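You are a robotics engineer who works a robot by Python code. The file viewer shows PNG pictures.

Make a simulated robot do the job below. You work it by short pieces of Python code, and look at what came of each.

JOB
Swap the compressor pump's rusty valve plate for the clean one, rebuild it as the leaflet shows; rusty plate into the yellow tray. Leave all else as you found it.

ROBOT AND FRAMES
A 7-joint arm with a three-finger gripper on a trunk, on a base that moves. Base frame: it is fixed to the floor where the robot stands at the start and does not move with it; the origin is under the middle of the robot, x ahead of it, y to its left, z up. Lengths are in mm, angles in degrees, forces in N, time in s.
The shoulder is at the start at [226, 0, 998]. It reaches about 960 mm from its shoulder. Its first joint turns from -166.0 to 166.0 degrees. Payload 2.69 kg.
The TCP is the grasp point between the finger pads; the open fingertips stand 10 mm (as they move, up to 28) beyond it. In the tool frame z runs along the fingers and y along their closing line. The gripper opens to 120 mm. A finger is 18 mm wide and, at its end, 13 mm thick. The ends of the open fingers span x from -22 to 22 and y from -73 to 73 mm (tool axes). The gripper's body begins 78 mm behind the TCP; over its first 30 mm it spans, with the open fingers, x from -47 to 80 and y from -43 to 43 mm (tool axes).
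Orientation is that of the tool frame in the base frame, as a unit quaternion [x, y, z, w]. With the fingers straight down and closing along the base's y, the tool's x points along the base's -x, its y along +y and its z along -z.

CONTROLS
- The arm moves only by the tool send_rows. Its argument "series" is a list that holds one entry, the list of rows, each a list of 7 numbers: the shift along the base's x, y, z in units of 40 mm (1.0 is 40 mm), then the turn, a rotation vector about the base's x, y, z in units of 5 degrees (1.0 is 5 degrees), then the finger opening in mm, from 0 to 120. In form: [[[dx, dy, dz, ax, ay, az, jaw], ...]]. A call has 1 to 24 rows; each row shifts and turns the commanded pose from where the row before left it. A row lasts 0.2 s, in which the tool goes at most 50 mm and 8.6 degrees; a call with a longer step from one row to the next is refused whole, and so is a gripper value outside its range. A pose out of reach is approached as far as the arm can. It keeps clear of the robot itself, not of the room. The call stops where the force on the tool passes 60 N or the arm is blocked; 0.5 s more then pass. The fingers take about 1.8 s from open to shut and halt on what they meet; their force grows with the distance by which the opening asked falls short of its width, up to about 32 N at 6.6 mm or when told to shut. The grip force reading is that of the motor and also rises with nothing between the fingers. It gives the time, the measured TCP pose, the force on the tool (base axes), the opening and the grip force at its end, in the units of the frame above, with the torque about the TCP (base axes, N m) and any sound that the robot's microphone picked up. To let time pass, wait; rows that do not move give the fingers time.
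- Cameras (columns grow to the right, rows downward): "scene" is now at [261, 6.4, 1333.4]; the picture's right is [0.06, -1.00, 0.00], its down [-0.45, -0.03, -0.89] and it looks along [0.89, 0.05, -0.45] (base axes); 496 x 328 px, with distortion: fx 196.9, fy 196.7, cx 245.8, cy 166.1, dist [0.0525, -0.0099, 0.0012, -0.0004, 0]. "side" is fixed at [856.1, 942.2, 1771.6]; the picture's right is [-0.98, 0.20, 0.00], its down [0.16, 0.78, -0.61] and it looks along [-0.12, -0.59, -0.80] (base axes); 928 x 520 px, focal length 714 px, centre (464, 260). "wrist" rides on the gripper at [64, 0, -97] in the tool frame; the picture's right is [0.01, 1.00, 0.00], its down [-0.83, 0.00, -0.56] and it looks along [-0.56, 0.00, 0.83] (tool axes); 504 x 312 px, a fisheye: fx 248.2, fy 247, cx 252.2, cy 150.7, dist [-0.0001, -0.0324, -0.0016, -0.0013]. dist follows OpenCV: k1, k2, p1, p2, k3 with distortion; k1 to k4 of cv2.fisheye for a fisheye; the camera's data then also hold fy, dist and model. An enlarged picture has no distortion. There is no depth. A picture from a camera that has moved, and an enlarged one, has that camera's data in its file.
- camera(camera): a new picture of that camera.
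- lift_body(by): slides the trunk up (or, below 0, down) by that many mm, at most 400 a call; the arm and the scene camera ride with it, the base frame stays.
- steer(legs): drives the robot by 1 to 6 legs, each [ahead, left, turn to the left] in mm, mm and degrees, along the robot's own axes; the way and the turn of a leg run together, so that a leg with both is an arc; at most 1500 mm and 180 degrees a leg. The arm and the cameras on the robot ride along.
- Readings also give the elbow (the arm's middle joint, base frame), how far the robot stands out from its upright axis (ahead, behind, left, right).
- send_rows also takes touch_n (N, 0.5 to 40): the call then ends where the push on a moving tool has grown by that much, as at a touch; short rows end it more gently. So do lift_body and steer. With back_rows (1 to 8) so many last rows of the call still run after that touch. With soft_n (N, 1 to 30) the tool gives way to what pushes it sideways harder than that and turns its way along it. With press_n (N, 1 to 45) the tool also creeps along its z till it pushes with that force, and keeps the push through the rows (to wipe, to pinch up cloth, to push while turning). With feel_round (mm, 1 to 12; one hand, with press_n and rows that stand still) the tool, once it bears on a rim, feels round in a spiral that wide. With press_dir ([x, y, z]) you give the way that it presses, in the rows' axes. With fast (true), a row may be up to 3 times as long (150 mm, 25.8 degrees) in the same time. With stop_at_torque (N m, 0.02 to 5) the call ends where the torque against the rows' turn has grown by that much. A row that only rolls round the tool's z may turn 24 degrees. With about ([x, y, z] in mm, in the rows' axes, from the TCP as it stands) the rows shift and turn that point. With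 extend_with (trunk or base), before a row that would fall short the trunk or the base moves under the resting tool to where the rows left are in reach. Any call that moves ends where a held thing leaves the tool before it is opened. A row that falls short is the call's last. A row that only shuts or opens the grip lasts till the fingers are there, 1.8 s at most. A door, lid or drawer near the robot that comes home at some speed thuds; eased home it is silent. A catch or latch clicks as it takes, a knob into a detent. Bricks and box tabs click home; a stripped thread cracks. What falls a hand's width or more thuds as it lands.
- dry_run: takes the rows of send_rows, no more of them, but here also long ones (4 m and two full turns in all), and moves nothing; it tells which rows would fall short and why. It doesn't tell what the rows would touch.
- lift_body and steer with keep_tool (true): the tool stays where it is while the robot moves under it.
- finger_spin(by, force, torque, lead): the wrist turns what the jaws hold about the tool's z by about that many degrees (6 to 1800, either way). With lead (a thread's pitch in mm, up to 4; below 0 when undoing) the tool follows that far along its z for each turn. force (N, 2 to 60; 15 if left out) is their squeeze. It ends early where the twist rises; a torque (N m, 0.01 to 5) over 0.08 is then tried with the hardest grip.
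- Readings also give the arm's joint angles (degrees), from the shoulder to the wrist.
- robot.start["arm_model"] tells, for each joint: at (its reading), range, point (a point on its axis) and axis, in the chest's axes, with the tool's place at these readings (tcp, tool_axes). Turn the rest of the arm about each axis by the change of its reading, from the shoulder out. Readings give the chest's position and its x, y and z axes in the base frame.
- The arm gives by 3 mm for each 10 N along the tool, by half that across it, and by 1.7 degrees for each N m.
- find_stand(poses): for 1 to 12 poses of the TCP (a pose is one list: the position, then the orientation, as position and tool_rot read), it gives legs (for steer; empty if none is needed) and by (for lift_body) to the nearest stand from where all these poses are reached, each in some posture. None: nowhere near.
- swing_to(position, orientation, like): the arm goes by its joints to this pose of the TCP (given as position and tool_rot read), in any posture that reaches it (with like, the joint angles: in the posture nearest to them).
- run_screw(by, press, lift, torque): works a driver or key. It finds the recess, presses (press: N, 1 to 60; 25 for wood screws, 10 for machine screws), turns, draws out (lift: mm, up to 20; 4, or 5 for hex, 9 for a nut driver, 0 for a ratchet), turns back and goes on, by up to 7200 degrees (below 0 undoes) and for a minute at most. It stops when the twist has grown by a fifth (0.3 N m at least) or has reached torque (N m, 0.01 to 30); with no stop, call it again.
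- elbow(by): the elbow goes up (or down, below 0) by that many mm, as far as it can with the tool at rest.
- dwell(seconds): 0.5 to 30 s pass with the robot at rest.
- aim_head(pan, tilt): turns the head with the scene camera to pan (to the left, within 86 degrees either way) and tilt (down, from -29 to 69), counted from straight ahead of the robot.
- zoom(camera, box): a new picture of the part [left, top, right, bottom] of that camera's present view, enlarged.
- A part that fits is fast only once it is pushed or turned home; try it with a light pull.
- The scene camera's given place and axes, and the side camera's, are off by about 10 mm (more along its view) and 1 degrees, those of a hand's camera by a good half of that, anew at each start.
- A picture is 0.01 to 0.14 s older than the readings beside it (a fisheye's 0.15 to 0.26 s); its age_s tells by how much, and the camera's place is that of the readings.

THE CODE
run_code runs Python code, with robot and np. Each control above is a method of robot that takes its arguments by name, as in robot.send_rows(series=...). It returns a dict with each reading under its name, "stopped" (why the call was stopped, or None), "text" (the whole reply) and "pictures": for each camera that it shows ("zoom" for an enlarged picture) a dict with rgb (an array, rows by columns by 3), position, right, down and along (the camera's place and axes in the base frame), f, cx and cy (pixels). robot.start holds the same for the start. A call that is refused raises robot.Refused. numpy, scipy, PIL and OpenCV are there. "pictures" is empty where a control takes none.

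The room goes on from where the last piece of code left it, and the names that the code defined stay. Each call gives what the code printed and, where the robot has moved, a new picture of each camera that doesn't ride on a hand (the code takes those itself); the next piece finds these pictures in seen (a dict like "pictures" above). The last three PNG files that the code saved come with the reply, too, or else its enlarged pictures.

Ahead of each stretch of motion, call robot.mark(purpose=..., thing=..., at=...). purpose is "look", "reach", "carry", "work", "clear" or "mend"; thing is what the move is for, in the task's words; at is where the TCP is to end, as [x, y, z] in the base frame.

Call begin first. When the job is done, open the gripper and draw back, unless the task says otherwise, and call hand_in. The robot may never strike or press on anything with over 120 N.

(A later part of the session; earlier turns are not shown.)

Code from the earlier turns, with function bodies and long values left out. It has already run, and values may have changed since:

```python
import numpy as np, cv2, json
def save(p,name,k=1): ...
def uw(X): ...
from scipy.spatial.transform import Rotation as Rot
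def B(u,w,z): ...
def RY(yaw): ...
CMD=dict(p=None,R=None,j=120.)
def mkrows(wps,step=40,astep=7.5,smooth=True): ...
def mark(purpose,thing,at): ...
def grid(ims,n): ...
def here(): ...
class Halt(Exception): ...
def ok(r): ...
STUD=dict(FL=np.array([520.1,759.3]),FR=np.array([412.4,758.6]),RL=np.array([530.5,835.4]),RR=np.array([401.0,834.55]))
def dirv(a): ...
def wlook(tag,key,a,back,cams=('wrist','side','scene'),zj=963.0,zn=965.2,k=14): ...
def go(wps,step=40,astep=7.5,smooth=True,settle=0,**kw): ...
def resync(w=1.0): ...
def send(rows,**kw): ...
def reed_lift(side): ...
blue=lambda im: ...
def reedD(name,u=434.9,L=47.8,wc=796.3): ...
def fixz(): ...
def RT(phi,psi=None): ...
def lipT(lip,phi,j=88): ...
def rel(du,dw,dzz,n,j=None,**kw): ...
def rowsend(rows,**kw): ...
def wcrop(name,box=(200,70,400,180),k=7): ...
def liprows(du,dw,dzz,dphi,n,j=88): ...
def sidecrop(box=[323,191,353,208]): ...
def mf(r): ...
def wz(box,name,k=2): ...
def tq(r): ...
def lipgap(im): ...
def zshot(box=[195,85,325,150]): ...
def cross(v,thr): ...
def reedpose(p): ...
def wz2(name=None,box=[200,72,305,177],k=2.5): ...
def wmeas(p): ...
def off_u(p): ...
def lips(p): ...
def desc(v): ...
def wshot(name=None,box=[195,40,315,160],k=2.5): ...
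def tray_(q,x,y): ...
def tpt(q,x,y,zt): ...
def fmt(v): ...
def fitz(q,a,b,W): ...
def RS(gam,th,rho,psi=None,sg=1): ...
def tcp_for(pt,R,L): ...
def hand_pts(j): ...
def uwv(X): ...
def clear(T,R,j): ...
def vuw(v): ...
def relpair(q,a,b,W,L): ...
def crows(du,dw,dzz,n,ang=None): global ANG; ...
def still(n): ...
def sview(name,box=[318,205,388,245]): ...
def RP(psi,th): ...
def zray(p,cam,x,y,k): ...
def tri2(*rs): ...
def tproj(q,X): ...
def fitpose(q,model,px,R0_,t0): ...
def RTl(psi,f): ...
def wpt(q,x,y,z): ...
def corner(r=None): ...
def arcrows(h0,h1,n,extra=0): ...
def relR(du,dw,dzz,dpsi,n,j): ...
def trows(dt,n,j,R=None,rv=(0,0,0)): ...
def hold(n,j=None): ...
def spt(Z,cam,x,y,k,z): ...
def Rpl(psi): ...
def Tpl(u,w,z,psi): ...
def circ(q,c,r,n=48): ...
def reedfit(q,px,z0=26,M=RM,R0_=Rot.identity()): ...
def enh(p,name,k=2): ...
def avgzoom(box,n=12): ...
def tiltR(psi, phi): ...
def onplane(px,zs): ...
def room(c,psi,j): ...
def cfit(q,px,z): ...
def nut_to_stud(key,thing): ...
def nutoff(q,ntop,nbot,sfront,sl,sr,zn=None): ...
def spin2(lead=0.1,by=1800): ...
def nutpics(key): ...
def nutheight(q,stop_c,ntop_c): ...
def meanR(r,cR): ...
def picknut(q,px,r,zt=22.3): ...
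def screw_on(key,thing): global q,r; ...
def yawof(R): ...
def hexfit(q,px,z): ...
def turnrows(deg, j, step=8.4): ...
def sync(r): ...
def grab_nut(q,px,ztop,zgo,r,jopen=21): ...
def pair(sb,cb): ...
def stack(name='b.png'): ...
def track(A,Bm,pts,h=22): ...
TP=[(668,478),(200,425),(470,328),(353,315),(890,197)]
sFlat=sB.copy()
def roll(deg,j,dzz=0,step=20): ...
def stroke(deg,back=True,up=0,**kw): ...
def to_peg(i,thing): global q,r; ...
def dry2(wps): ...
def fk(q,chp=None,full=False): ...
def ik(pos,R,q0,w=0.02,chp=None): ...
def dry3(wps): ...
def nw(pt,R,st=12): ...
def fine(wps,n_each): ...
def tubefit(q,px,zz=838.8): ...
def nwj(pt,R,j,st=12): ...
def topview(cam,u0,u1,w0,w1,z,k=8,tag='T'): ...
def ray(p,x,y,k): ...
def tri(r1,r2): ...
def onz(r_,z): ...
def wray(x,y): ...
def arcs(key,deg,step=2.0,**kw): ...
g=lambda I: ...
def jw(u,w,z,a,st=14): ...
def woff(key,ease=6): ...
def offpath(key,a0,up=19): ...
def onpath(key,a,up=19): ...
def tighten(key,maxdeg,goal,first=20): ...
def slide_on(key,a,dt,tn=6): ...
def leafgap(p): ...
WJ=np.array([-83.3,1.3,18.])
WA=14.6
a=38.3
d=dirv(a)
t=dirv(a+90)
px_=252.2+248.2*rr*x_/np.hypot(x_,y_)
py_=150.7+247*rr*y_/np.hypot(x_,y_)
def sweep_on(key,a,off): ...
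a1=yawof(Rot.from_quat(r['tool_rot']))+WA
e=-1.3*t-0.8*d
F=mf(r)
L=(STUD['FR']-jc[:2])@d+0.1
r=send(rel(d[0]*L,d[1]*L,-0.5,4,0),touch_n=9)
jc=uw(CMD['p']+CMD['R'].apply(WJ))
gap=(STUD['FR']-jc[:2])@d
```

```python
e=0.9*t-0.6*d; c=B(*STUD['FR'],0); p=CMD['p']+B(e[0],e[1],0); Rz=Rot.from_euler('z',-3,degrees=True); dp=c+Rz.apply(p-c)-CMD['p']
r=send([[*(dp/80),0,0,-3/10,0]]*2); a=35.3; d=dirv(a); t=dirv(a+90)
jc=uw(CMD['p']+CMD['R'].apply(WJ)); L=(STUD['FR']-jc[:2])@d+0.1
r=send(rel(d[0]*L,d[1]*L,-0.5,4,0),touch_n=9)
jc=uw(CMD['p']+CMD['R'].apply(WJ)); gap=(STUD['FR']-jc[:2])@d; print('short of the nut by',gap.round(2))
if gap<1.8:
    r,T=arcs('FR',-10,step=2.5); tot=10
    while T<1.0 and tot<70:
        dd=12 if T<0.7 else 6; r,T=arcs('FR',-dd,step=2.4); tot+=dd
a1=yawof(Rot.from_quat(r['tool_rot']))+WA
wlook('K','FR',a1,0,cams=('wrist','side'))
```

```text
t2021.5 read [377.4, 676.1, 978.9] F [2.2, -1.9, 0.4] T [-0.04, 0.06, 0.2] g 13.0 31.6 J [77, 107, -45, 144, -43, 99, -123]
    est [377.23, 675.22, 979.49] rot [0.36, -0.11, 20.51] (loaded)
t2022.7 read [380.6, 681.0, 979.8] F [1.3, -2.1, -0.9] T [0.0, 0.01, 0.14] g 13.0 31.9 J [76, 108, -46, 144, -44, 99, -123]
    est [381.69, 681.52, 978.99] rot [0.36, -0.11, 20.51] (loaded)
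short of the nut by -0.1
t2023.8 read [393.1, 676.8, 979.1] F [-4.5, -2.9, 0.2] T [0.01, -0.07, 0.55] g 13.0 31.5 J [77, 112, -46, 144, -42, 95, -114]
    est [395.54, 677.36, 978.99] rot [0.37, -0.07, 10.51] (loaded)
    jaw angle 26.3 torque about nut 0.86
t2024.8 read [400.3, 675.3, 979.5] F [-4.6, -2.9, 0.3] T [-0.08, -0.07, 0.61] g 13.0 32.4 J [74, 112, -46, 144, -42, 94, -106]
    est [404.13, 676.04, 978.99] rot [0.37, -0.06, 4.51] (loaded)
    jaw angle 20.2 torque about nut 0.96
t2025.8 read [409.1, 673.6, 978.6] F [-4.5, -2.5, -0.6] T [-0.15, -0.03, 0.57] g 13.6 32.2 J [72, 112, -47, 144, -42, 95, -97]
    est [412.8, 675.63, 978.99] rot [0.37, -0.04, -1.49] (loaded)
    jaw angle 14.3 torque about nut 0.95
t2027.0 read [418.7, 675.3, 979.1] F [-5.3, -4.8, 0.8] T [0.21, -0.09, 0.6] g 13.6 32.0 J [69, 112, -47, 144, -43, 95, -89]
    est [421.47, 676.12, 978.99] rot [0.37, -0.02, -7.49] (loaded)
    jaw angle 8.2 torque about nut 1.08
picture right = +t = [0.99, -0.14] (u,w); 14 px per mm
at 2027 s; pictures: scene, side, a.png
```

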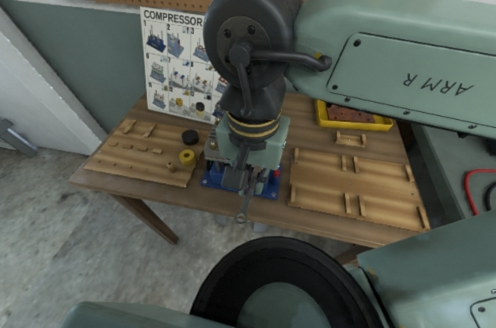

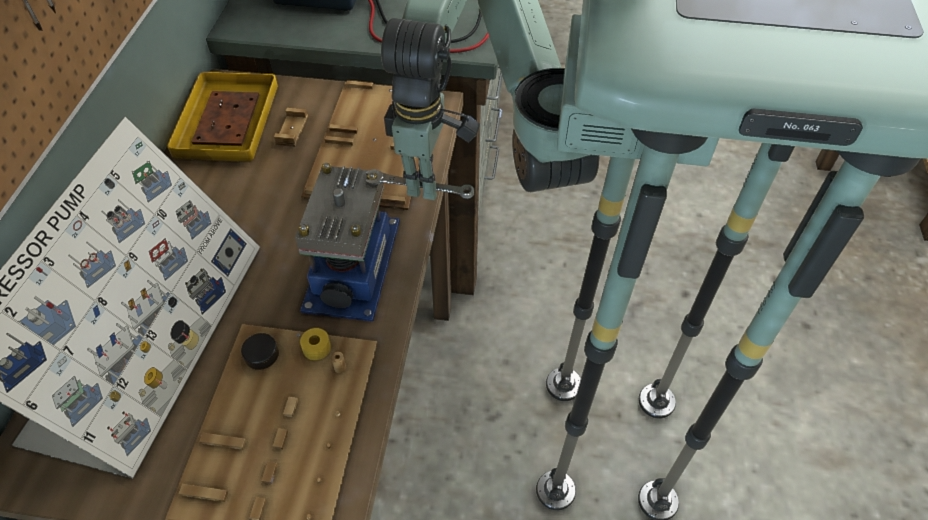

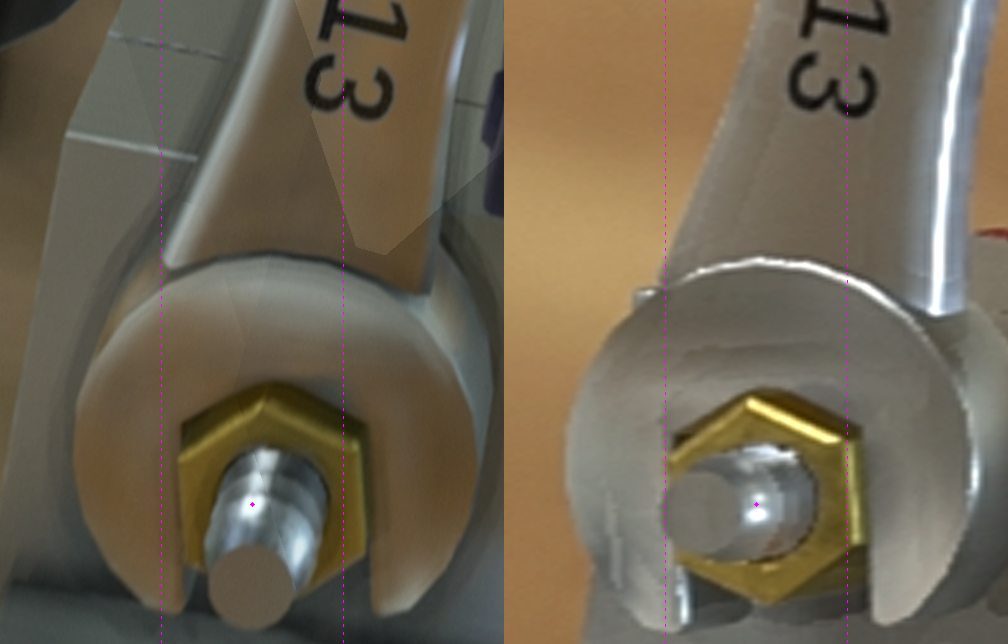

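```python
mark('carry','wrench back to its rest',(163,995.8,838.5))
r,T=arcs('FR',5.5,step=2.75); a0=yawof(CMD['R'])+WA; dd=dirv(a0); h=here()
wps=[((h[0]-16*dd[0],h[1]-16*dd[1],h[2]+0.5),None,0,5),((h[0]-30*dd[0]-14,h[1]-30*dd[1],h[2]+4),-5,0,10),((325,665,965),-15,0,26),((265,780,900),-42,0,30),((185,945,870),-80,0,30),((163,995.8,860),-89.7,0,22),((163,995.8,849),-89.7,0,6)]
r=go(wps,astep=6.5,settle=3); print(r['stopped'],r['grip_width'])
q=wshot('a.png',[160,30,350,260],2); print(uw(q['tp'])); print(track(sFlat,stack()['rgb'],TP))
```

```text
t2027.8 read [412.8, 675.0, 979.3] F [0.5, -2.1, -1.2] T [0.03, 0.02, 0.07] g 13.1 32.1 J [69, 109, -47, 144, -44, 97, -93]
    est [412.79, 675.26, 979.14] rot [0.33, -0.02, -1.98] resid [-1.1, -0.4, 0.2] [-0.31, 0.12, 0.05]
    jaw angle 12.7 torque about nut 0.03
t2029.9 read [386.3, 650.2, 982.4] F [0.1, -0.4, -0.9] T [0.0, 0.01, 0.0] g 13.1 32.0 J [75, 107, -40, 147, -39, 100, -91]
    out of reach, approached as far as the arm can: row 9 (row 9: joint 4 at its end (1 is at the shoulder); short by 19.0 mm and 3.0 degrees)
    est [325.44, 737.38, 949.58] rot [-0.09, -0.02, -45.18] resid [209.1, -311.5, 115.8] [-0.1, -0.16, 77.78]
t2031.6 read [372.2, 685.2, 965.3] F [-0.6, 0.3, -1.2] T [-0.02, -0.02, -0.01] g 13.1 31.9 J [76, 105, -48, 145, -47, 99, -91]
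    mean force: [0.06, -0.2, -0.5]
    est [342.5, 725.98, 949.12] rot [-0.05, -0.15, -37.84] resid [60.9, -86.4, 32.9] [0.25, -0.28, 39.67]
None 13.1
[371.2 684.5 964.4]
[(-0.62, -2.5, 0.97), (-1.0, 0.11, 0.99), (-5.44, -1.44, 0.85), (-5.09, -1.53, 0.81), (0.06, 0.09, 1.0)]
at 2032 s; pictures: scene, side, a.png, b.png
```

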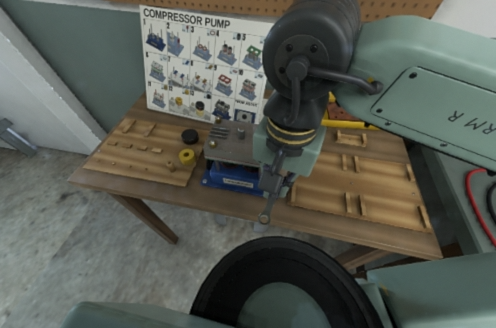

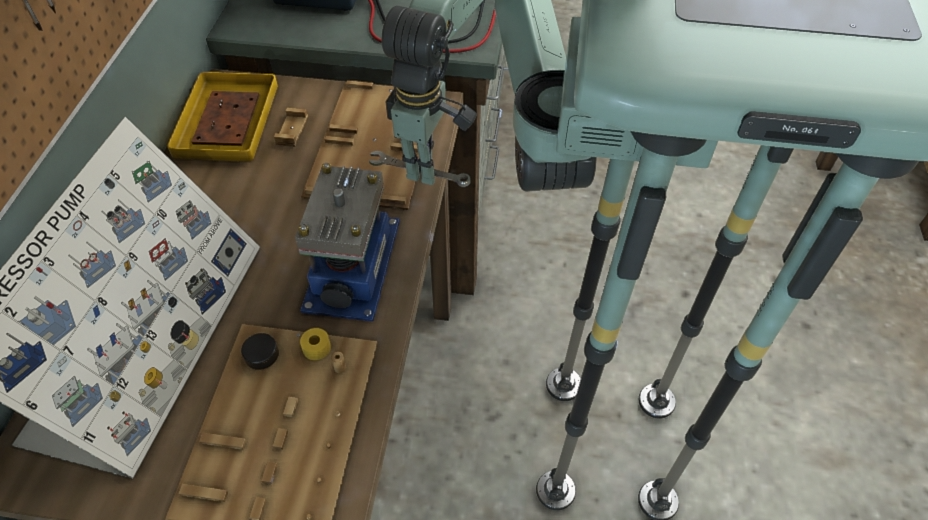

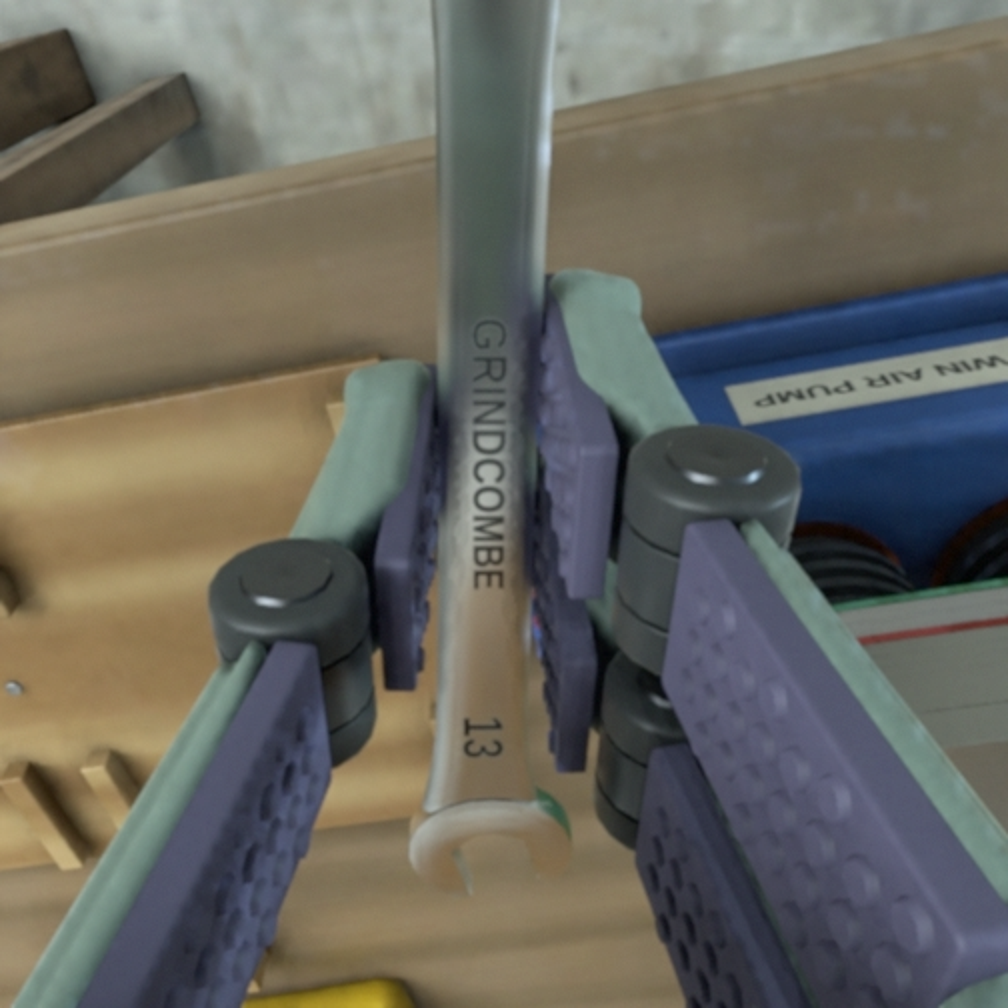

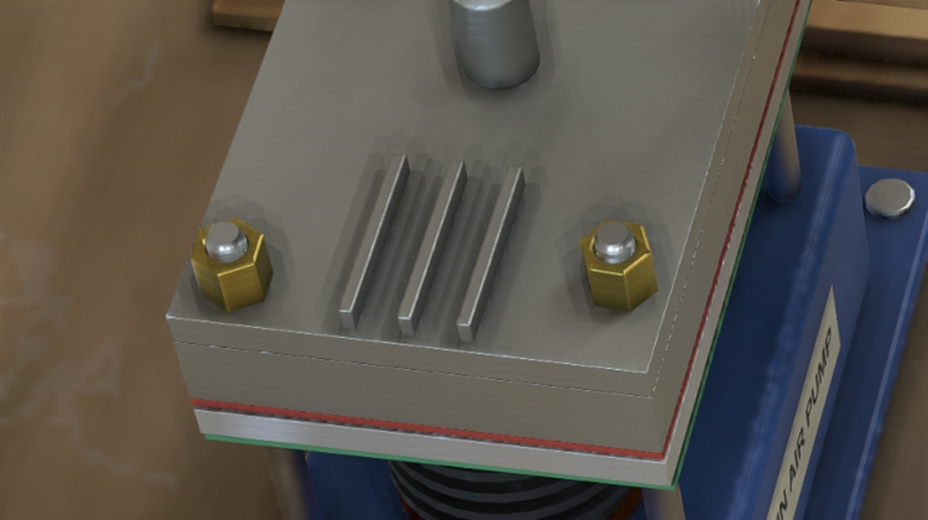

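```python
def go(wps,step=40,astep=7.5,smooth=True,settle=0,**kw):
    rows,p,R,j=mkrows(wps,step,astep,smooth)
    rows+=[[0,0,0,0,0,0,rows[-1][6]]]*settle
    while rows:
        r=send(rows[:24],**kw); rows=rows[24:]
        if 'out of reach' in r['text']: resync(); raise Halt('out of reach')
        if r['stopped']: break
    return r
resync(); CMD['j']=0; print(here(),yawof(CMD['R']))
wps=[((335,695,958),-14,0,16),((265,785,900),-42,0,30),((185,945,870),-80,0,30),((163,995.8,860),-89.7,0,22),((163,995.8,849),-89.7,0,6)]
t_=dry3([(w[0],RY(w[1])) for w in wps]); print(t_)
if t_.startswith('every'):
    r=go(wps,astep=6.5,settle=3); print(r['stopped'],r['grip_width'])
    q=wshot('a.png',[160,30,350,260],2); print(uw(q['tp']))
```

```text
[371.7 684.9 964.8] -11.973506163492186
every row is in reach
t2036.5 read [164.7, 995.7, 848.2] F [-0.2, -0.2, -0.2] T [0.01, -0.03, 0.0] g 13.1 32.0 J [66, 102, -90, 90, -78, 90, -67]
    mean force: [-0.3, -0.09, -0.94]
    est [163.99, 995.73, 848.31] rot [-0.12, 0.05, -89.75] resid [1.4, -0.1, -1.0] [-0.17, -0.06, -0.09]
t2036.8 read [164.7, 995.7, 848.3] F [0.3, -0.2, -0.6] T [-0.01, 0.0, -0.03] g 13.1 31.7 J [66, 102, -90, 90, -78, 90, -67]
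    mean force: [0.14, -0.33, -0.47]
    est [163.99, 995.73, 848.31] rot [-0.12, 0.05, -89.75] resid [0.4, -0.0, -0.2] [-0.06, -0.03, -0.03]
None 13.1
[164.1 995.7 848. ]
at 2037 s; pictures: scene, side, a.png
```

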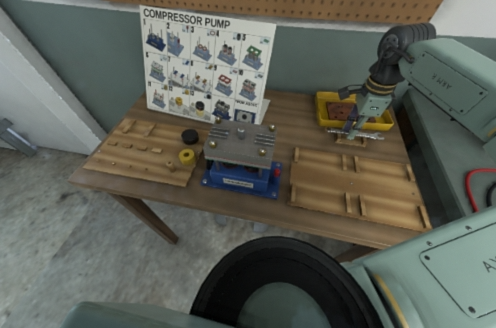

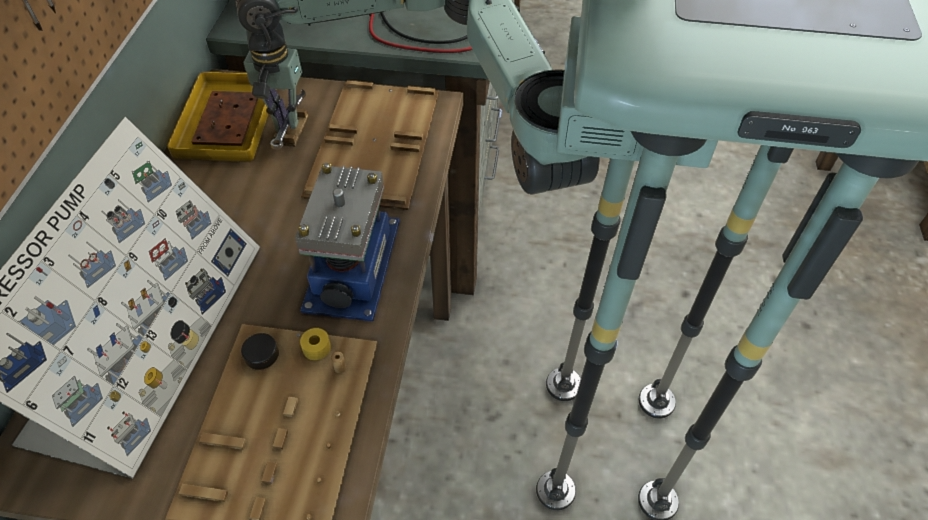

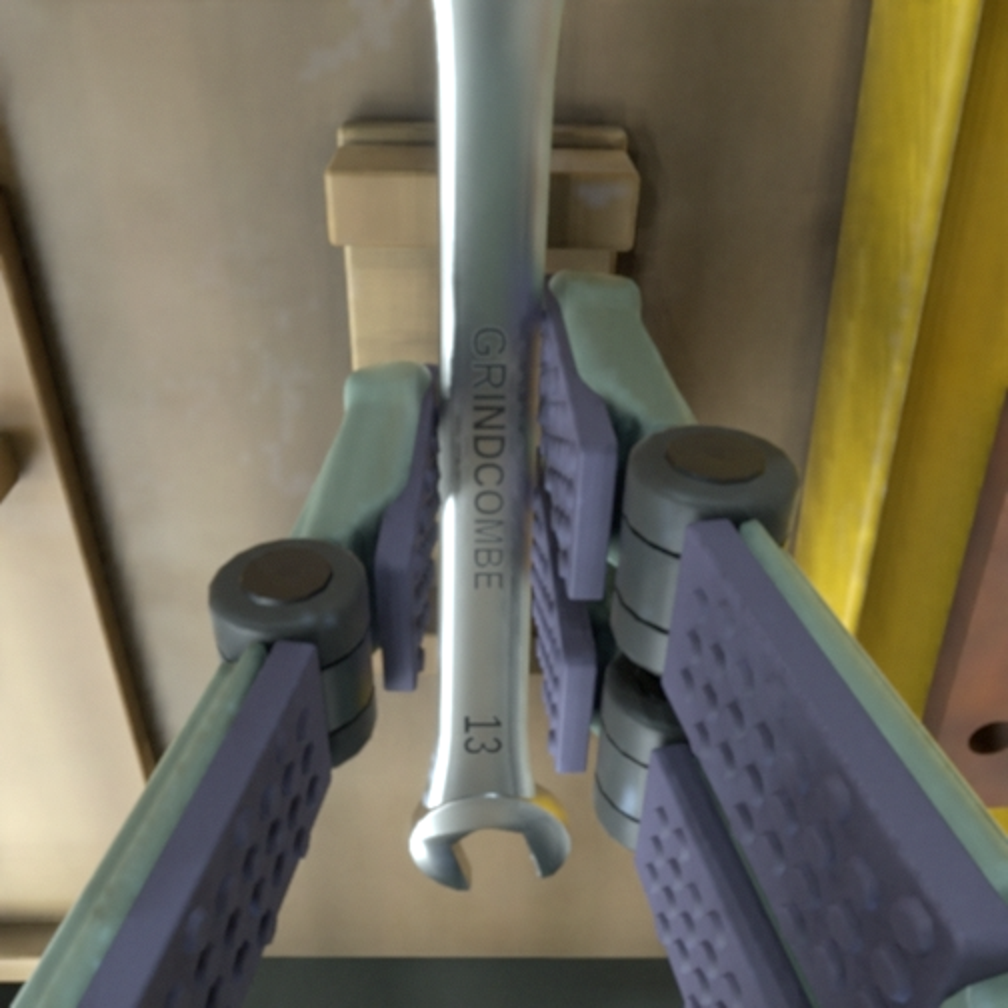

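```python
r=send(rel(-2.2,-0.3,-4,2,0)+rel(0,0,-9,5,0),touch_n=4); print(here())
mark('clear','wrench',(162,995.5,880))
r=send(hold(1,28)+hold(1,28))
h=here(); r=ok(go([((h[0],h[1],h[2]+32),None,28,14)],smooth=False,settle=2))
q=wshot('a.png',[160,10,350,240],2)
```

```text
t2038.9 read [163.2, 993.8, 839.9] F [-0.4, 0.6, 0.3] T [0.03, -0.04, 0.01] g 13.1 32.1 J [66, 101, -91, 91, -79, 89, -67]
    stopped in row 7: the force on the tool changed by as much as was asked; the commanded pose now lies on the row's line, as far along as the tool got
    est [162.14, 994.95, 839.62] rot [-0.19, 0.02, -89.76] resid [0.4, -0.5, 4.3] [-0.07, -0.18, -0.0]
[162.1 995.  839.6]
t2039.8 read [163.2, 993.7, 839.9] F [-0.1, 0.4, -0.1] T [-0.03, 0.02, -0.01] g 28.5 0.0 J [66, 101, -91, 91, -79, 89, -67]
    mean force: [-0.02, -0.17, 0.28]
    est [162.14, 994.95, 839.62] rot [-0.19, 0.02, -89.76] resid [-0.1, -0.1, -0.0] [-0.04, -0.11, -0.01]
t2040.9 read [161.9, 995.6, 869.3] F [0.2, -0.4, 0.0] T [-0.01, 0.01, 0.03] g 28.5 0.1 J [66, 103, -88, 90, -77, 92, -68]
    mean force: [0.25, 0.08, 0.8]
    est [161.86, 995.28, 870.56] rot [-0.22, -0.01, -89.75] resid [-0.5, 0.6, -1.9] [-0.02, -0.12, 0.02]
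at 2041 s; pictures: scene, side, a.png
```

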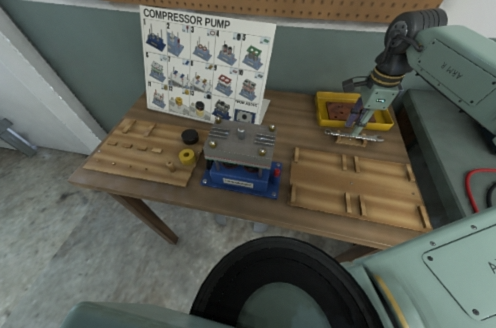

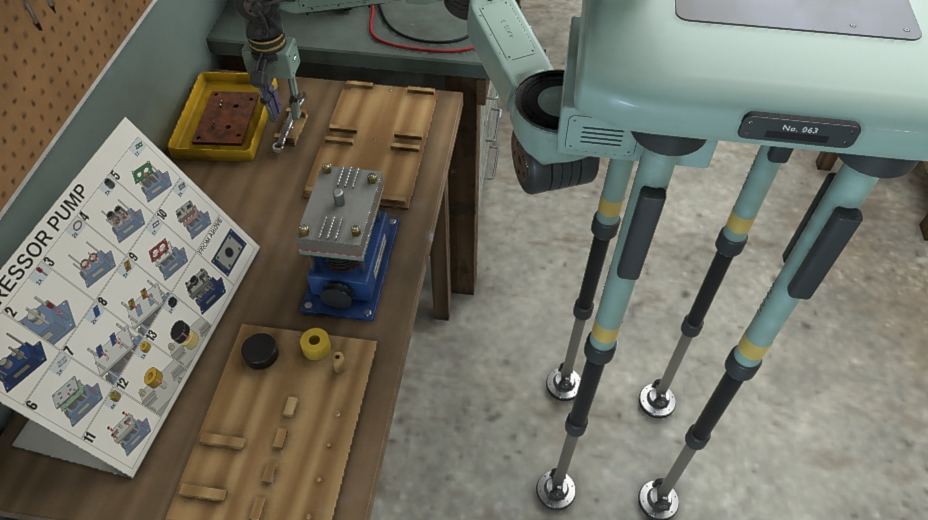

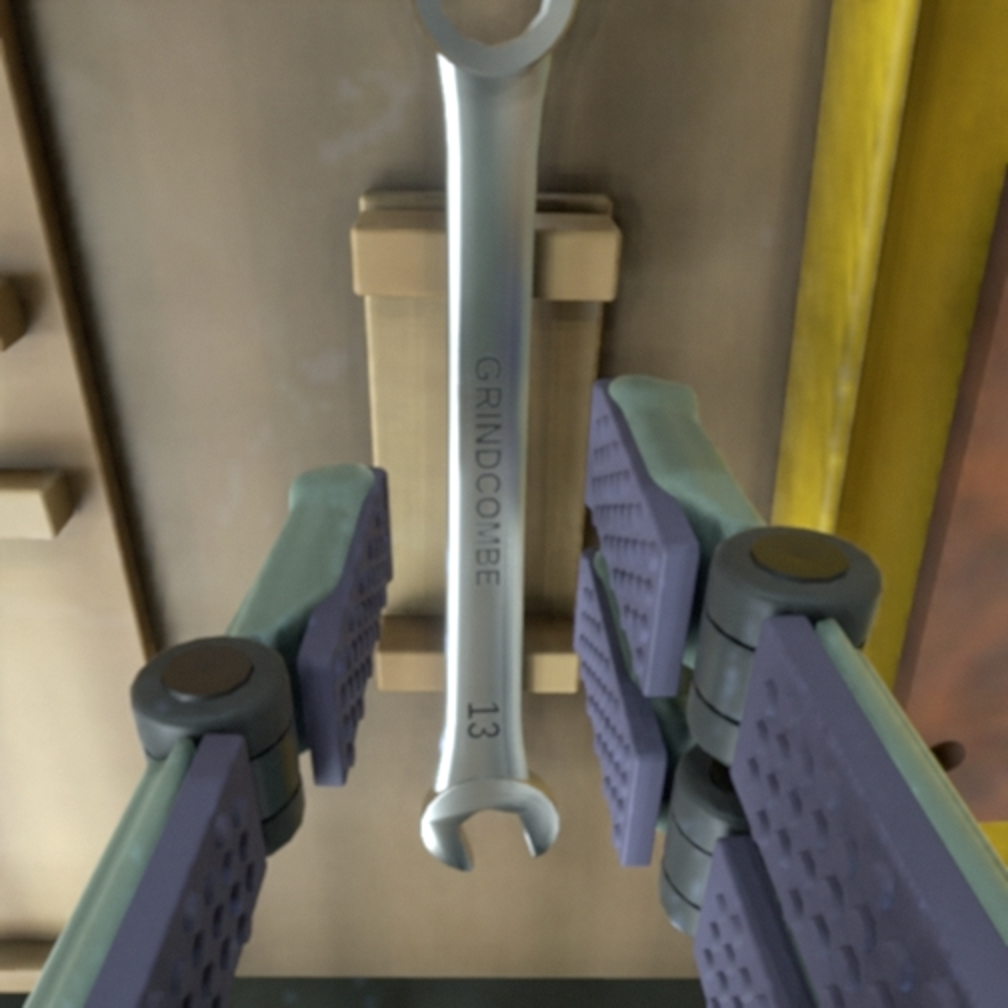

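```python
z=robot.zoom(camera='scene',box=[138,66,272,126])['pictures']['zoom']; save(z,'a.png',2.6)
ims=[]
for cam in ('side','scene'):
    for (u,w,zz) in [(465.3,796.5,979.5),(636.5,812.2,829.2),(660,895,826.5)]:
        im=np.clip(topview(cam,u-30,u+30,w-30,w+30,zz,k=7)*1.15,0,255).astype(np.uint8); cv2.drawMarker(im,(210,210),(255,0,255),cv2.MARKER_CROSS,12,1); ims.append(im)
save(grid(ims,3),'b.png')
```

```text
at 2041 s; pictures: a.png, b.png
```

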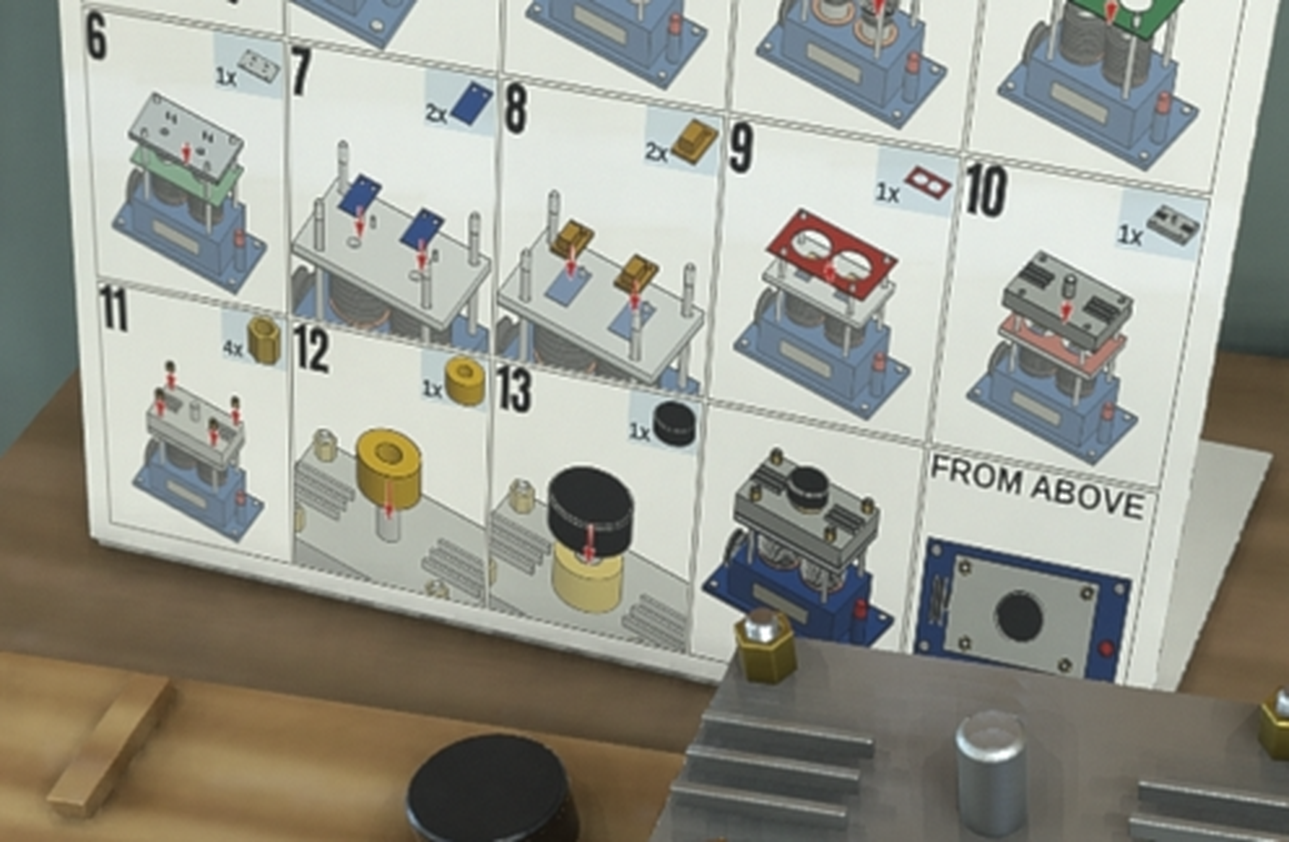

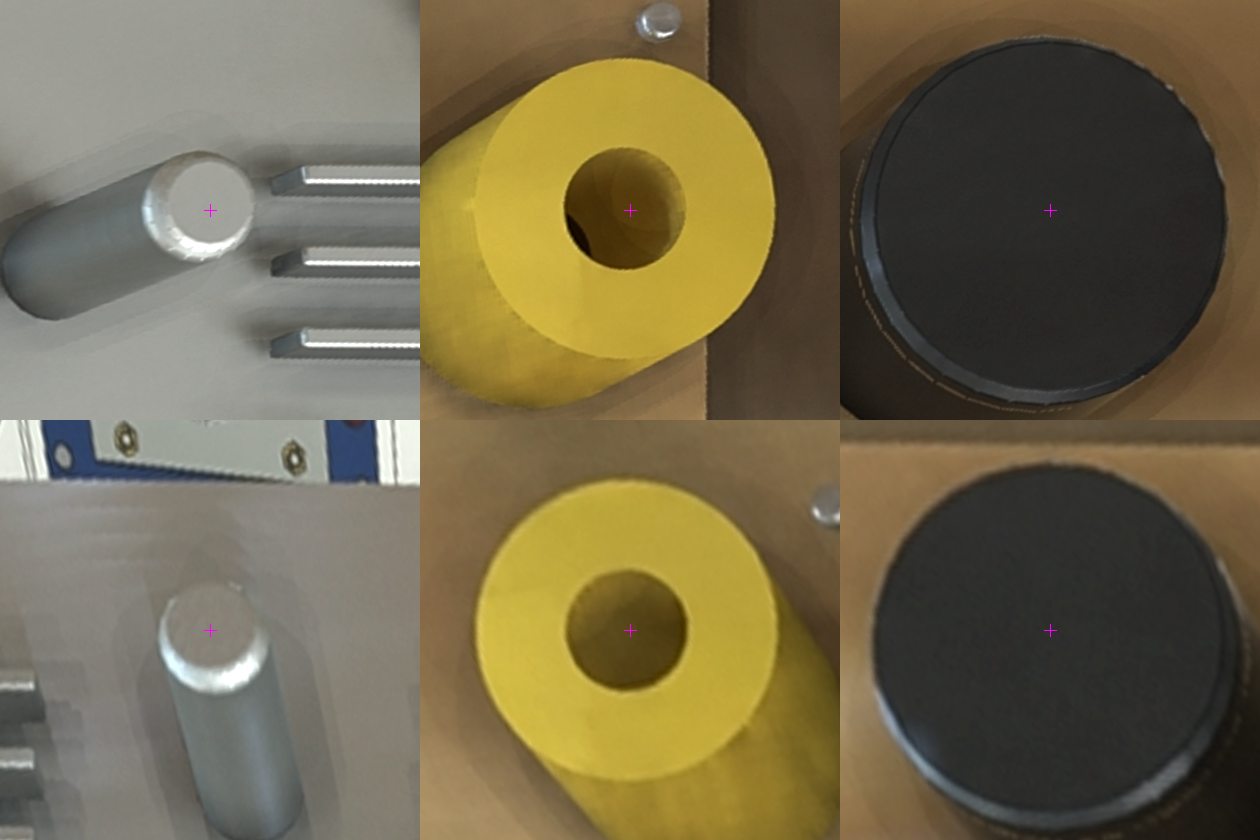

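```python
POST=np.array([465.2,797.5]); FI=np.array([637.1,812.4]); CV=np.array([660.2,894.3])
wps=[((185,975,915),-84,40,30),((370,860,1030),-50,56,42),((545,825,1032),-18,56,42),((625,814,965),-3,56,40),((FI[0],FI[1],905),0,56,32),((FI[0],FI[1],878),0,56,14)]
t_=dry3([(w[0],RY(w[1])) for w in wps]); print(t_)
mark('reach','yellow filter',(*FI,838))
r=ok(go(wps,settle=3))
q=wshot('a.png',[170,20,340,190],2); print(uw(q['tp']))
```

```text
every row is in reach
t2045.8 read [636.8, 812.1, 878.5] F [0.6, 0.1, 1.3] T [0.0, 0.04, 0.0] g 56.2 0.1 J [20, 106, -82, 115, -72, 90, -84]
    mean force: [0.28, 0.43, -0.29]
    est [636.73, 812.32, 878.77] rot [0.06, 0.09, -0.14] resid [-0.5, -0.1, 1.1] [0.11, 0.18, -0.27]
t2046.1 read [636.7, 812.0, 878.6] F [0.0, 0.3, 0.0] T [-0.03, 0.01, 0.02] g 56.2 0.1 J [20, 106, -82, 115, -72, 90, -84]
    mean force: [-0.27, 0.17, 0.42]
    est [636.73, 812.32, 878.77] rot [0.06, 0.09, -0.14] resid [-0.3, -0.1, 0.5] [0.05, 0.09, -0.13]
[636.2 812.4 879.9]
at 2046 s; pictures: scene, side, a.png
```

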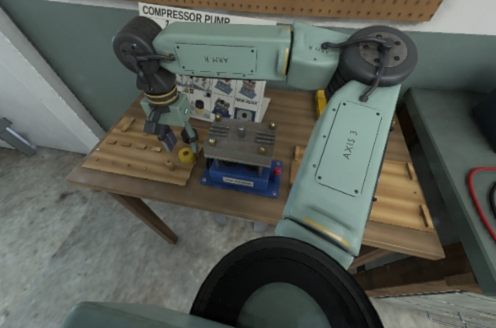

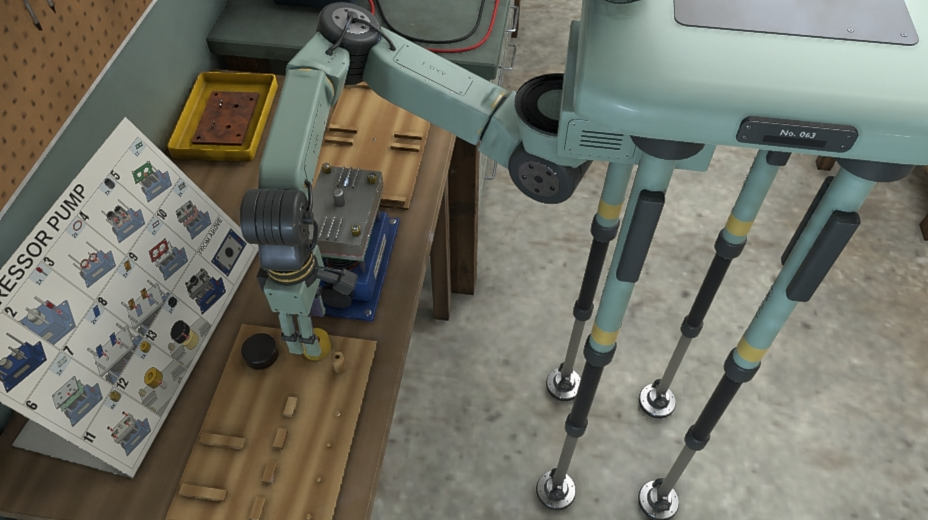

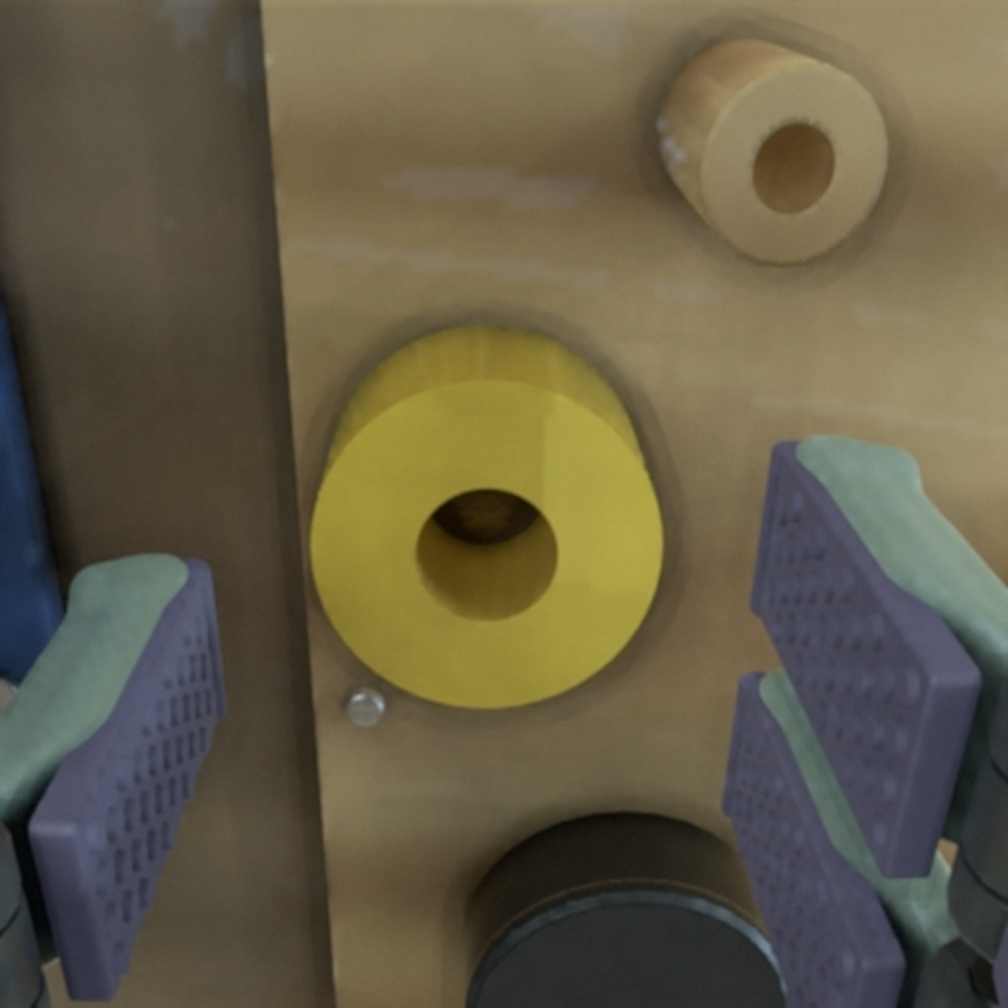

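```python
zT=(uw(q['tp'])[2]+here()[2])/2
c,rad=cfit(q,[(311,545),(663,545),(488,380),(486,708),(365,425),(612,425),(360,660),(612,660)],zT-829.2); print(c.round(2),rad.round(2))
tg=uw(CMD['p']+CMD['R'].apply([c[0],c[1],zT-829.2])); print(tg.round(2))
r=ok(go([((tg[0],tg[1],858),0,56,20),((tg[0],tg[1],840.6),0,56,9)],smooth=False))
r=ok(send(hold(3,0)))
mark('carry','yellow filter onto the post',(*POST,989.3))
h=here(); r=ok(go([((h[0],h[1],h[2]+4),None,0,4),((h[0],h[1],h[2]+20),None,0,8)],smooth=False,settle=2))
q=wshot('a.png',[170,30,340,200],2)
```

```text
[-0.9  0.8] 21.56
[637.6 813.2 828.6]
t2047.2 read [637.9, 812.8, 839.8] F [-0.3, 0.3, 0.0] T [0.0, 0.0, 0.06] g 56.2 0.1 J [20, 105, -87, 117, -76, 86, -84]
    est [637.61, 813.26, 840.35] rot [0.04, 0.09, 0.09] resid [-0.1, 0.2, -0.5] [0.11, 0.24, 0.26]
t2048.6 read [638.1, 812.6, 840.0] F [0.3, 0.6, 0.2] T [-0.02, 0.01, 0.02] g 42.1 31.3 J [20, 105, -87, 117, -76, 86, -84]
    mean force: [-0.06, -0.08, 0.08]
    est [637.61, 813.26, 840.35] rot [0.04, 0.09, 0.09] resid [0.2, -0.1, -0.0] [0.06, 0.17, 0.17]
t2049.7 read [637.2, 813.1, 859.2] F [0.2, -0.6, -0.3] T [0.01, -0.01, 0.02] g 41.4 30.2 J [20, 106, -85, 116, -73, 88, -84]
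    mean force: [0.13, 0.1, 0.26]
    est [637.36, 813.11, 860.02] rot [0.06, 0.13, 0.15] resid [-0.6, -0.4, -0.8] [0.07, 0.15, 0.21]
at 2050 s; pictures: scene, side, a.png
```

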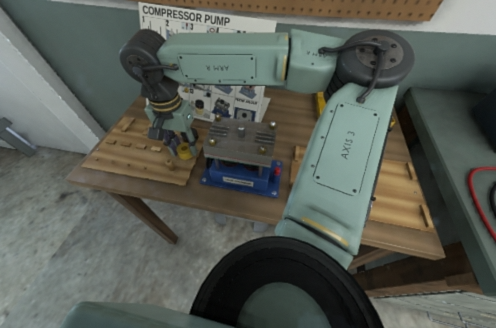

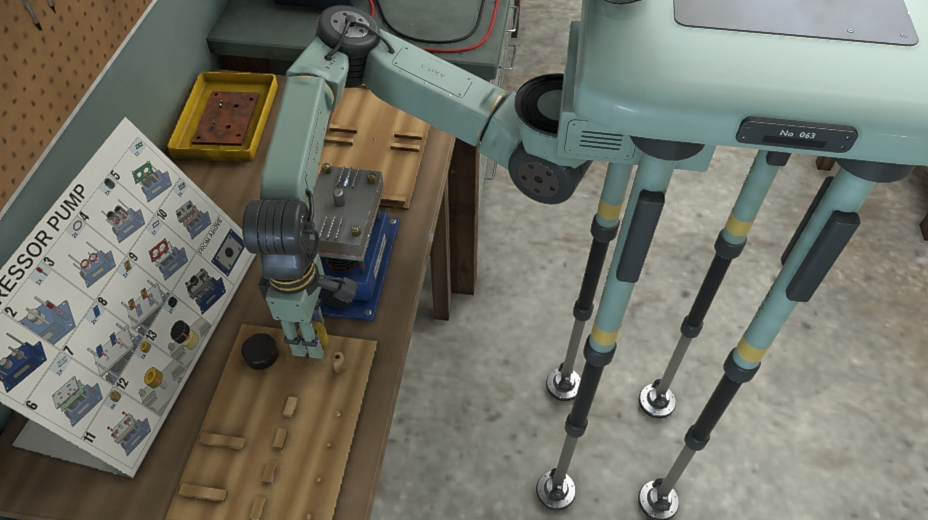

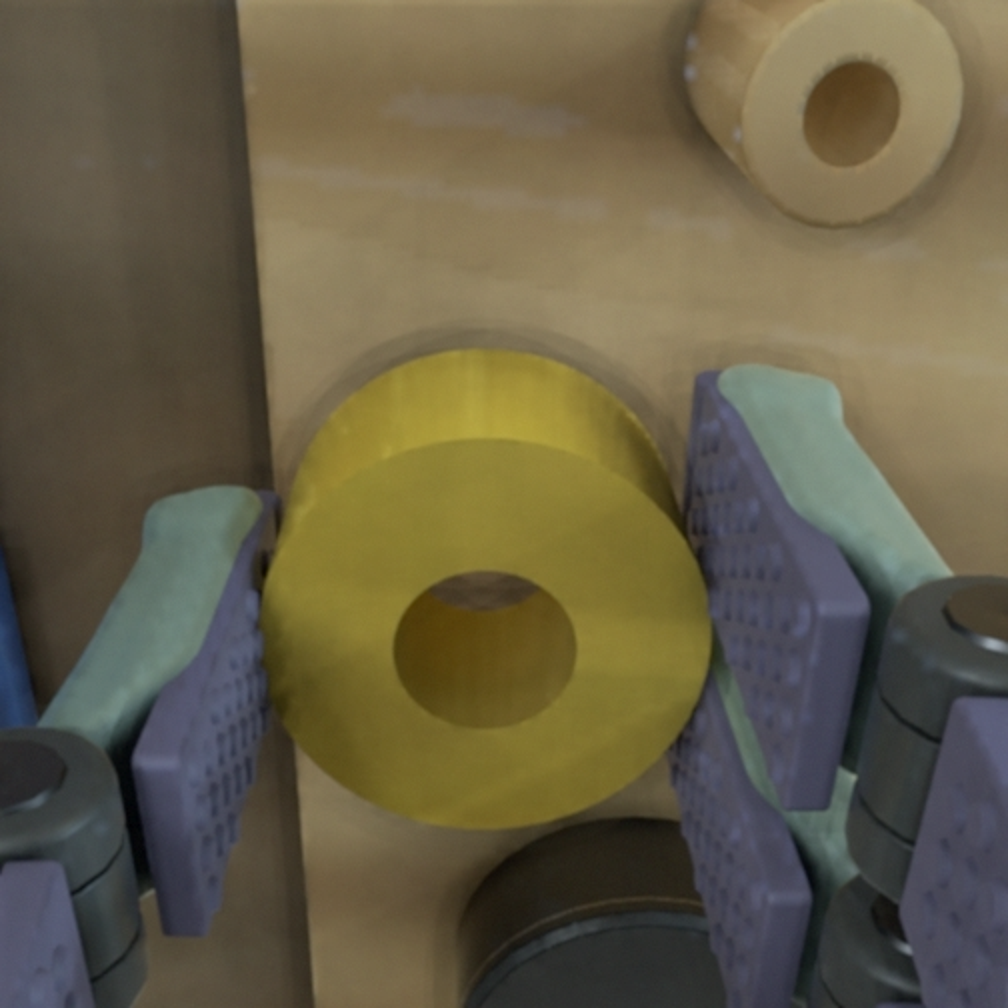

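```python
cf,rad=cfit(q,[(262,625),(711,630),(487,438),(482,829),(330,490),(645,495),(325,775),(645,775)],11.3); print(cf.round(2),rad.round(2))
LF=np.array([cf[0],cf[1],36.]); tp=tcp_for((*POST,984.5),RY(0),LF); print(np.round(tp,1))
wps=[((632,812,910),0,0,20),((602,807,1005),0,0,26),((545,801,1030),0,0,26),((tp[0]+8,tp[1],1029),0,0,22),((tp[0],tp[1],1025),0,0,8),(tp,0,0,4)]
r=go(wps,settle=3); print(r['stopped'],r['grip_width'])
q=wshot('a.png',[170,30,340,200],2)
ims=[]
X=B(*POST,985)
for cam,wd,ht in (('scene',24,20),('side',34,26)):
    p=robot.camera(camera=cam)['pictures'][cam]; v=X-p['position']; z=v@p['along']; x=p['cx']+p['f']*(v@p['right'])/z; y=p['cy']+p['f']*(v@p['down'])/z
    pc=robot.zoom(camera=cam,box=[int(x-wd),int(y-ht),int(x+wd),int(y+ht)])['pictures']['zoom']; ims.append(pc)
save(ims[0],'b.png',2); save(ims[1],'c.png',1.3)
```

```text
[-0.2  0.2] 21.42
[ 465.   797.3 1020.5]
t2054.4 read [464.2, 797.7, 1021.0] F [0.6, -0.0, 0.7] T [-0.02, -0.0, -0.02] g 41.4 30.9 J [47, 108, -56, 120, -56, 108, -96]
    mean force: [-0.05, 0.19, -0.08]
    est [464.42, 797.72, 1021.19] rot [-0.07, -0.08, -0.11] resid [-0.8, 0.7, 1.0] [-0.13, -0.16, -0.21]
None 41.4
at 2054 s; pictures: scene, side, a.png, b.png, c.png
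```

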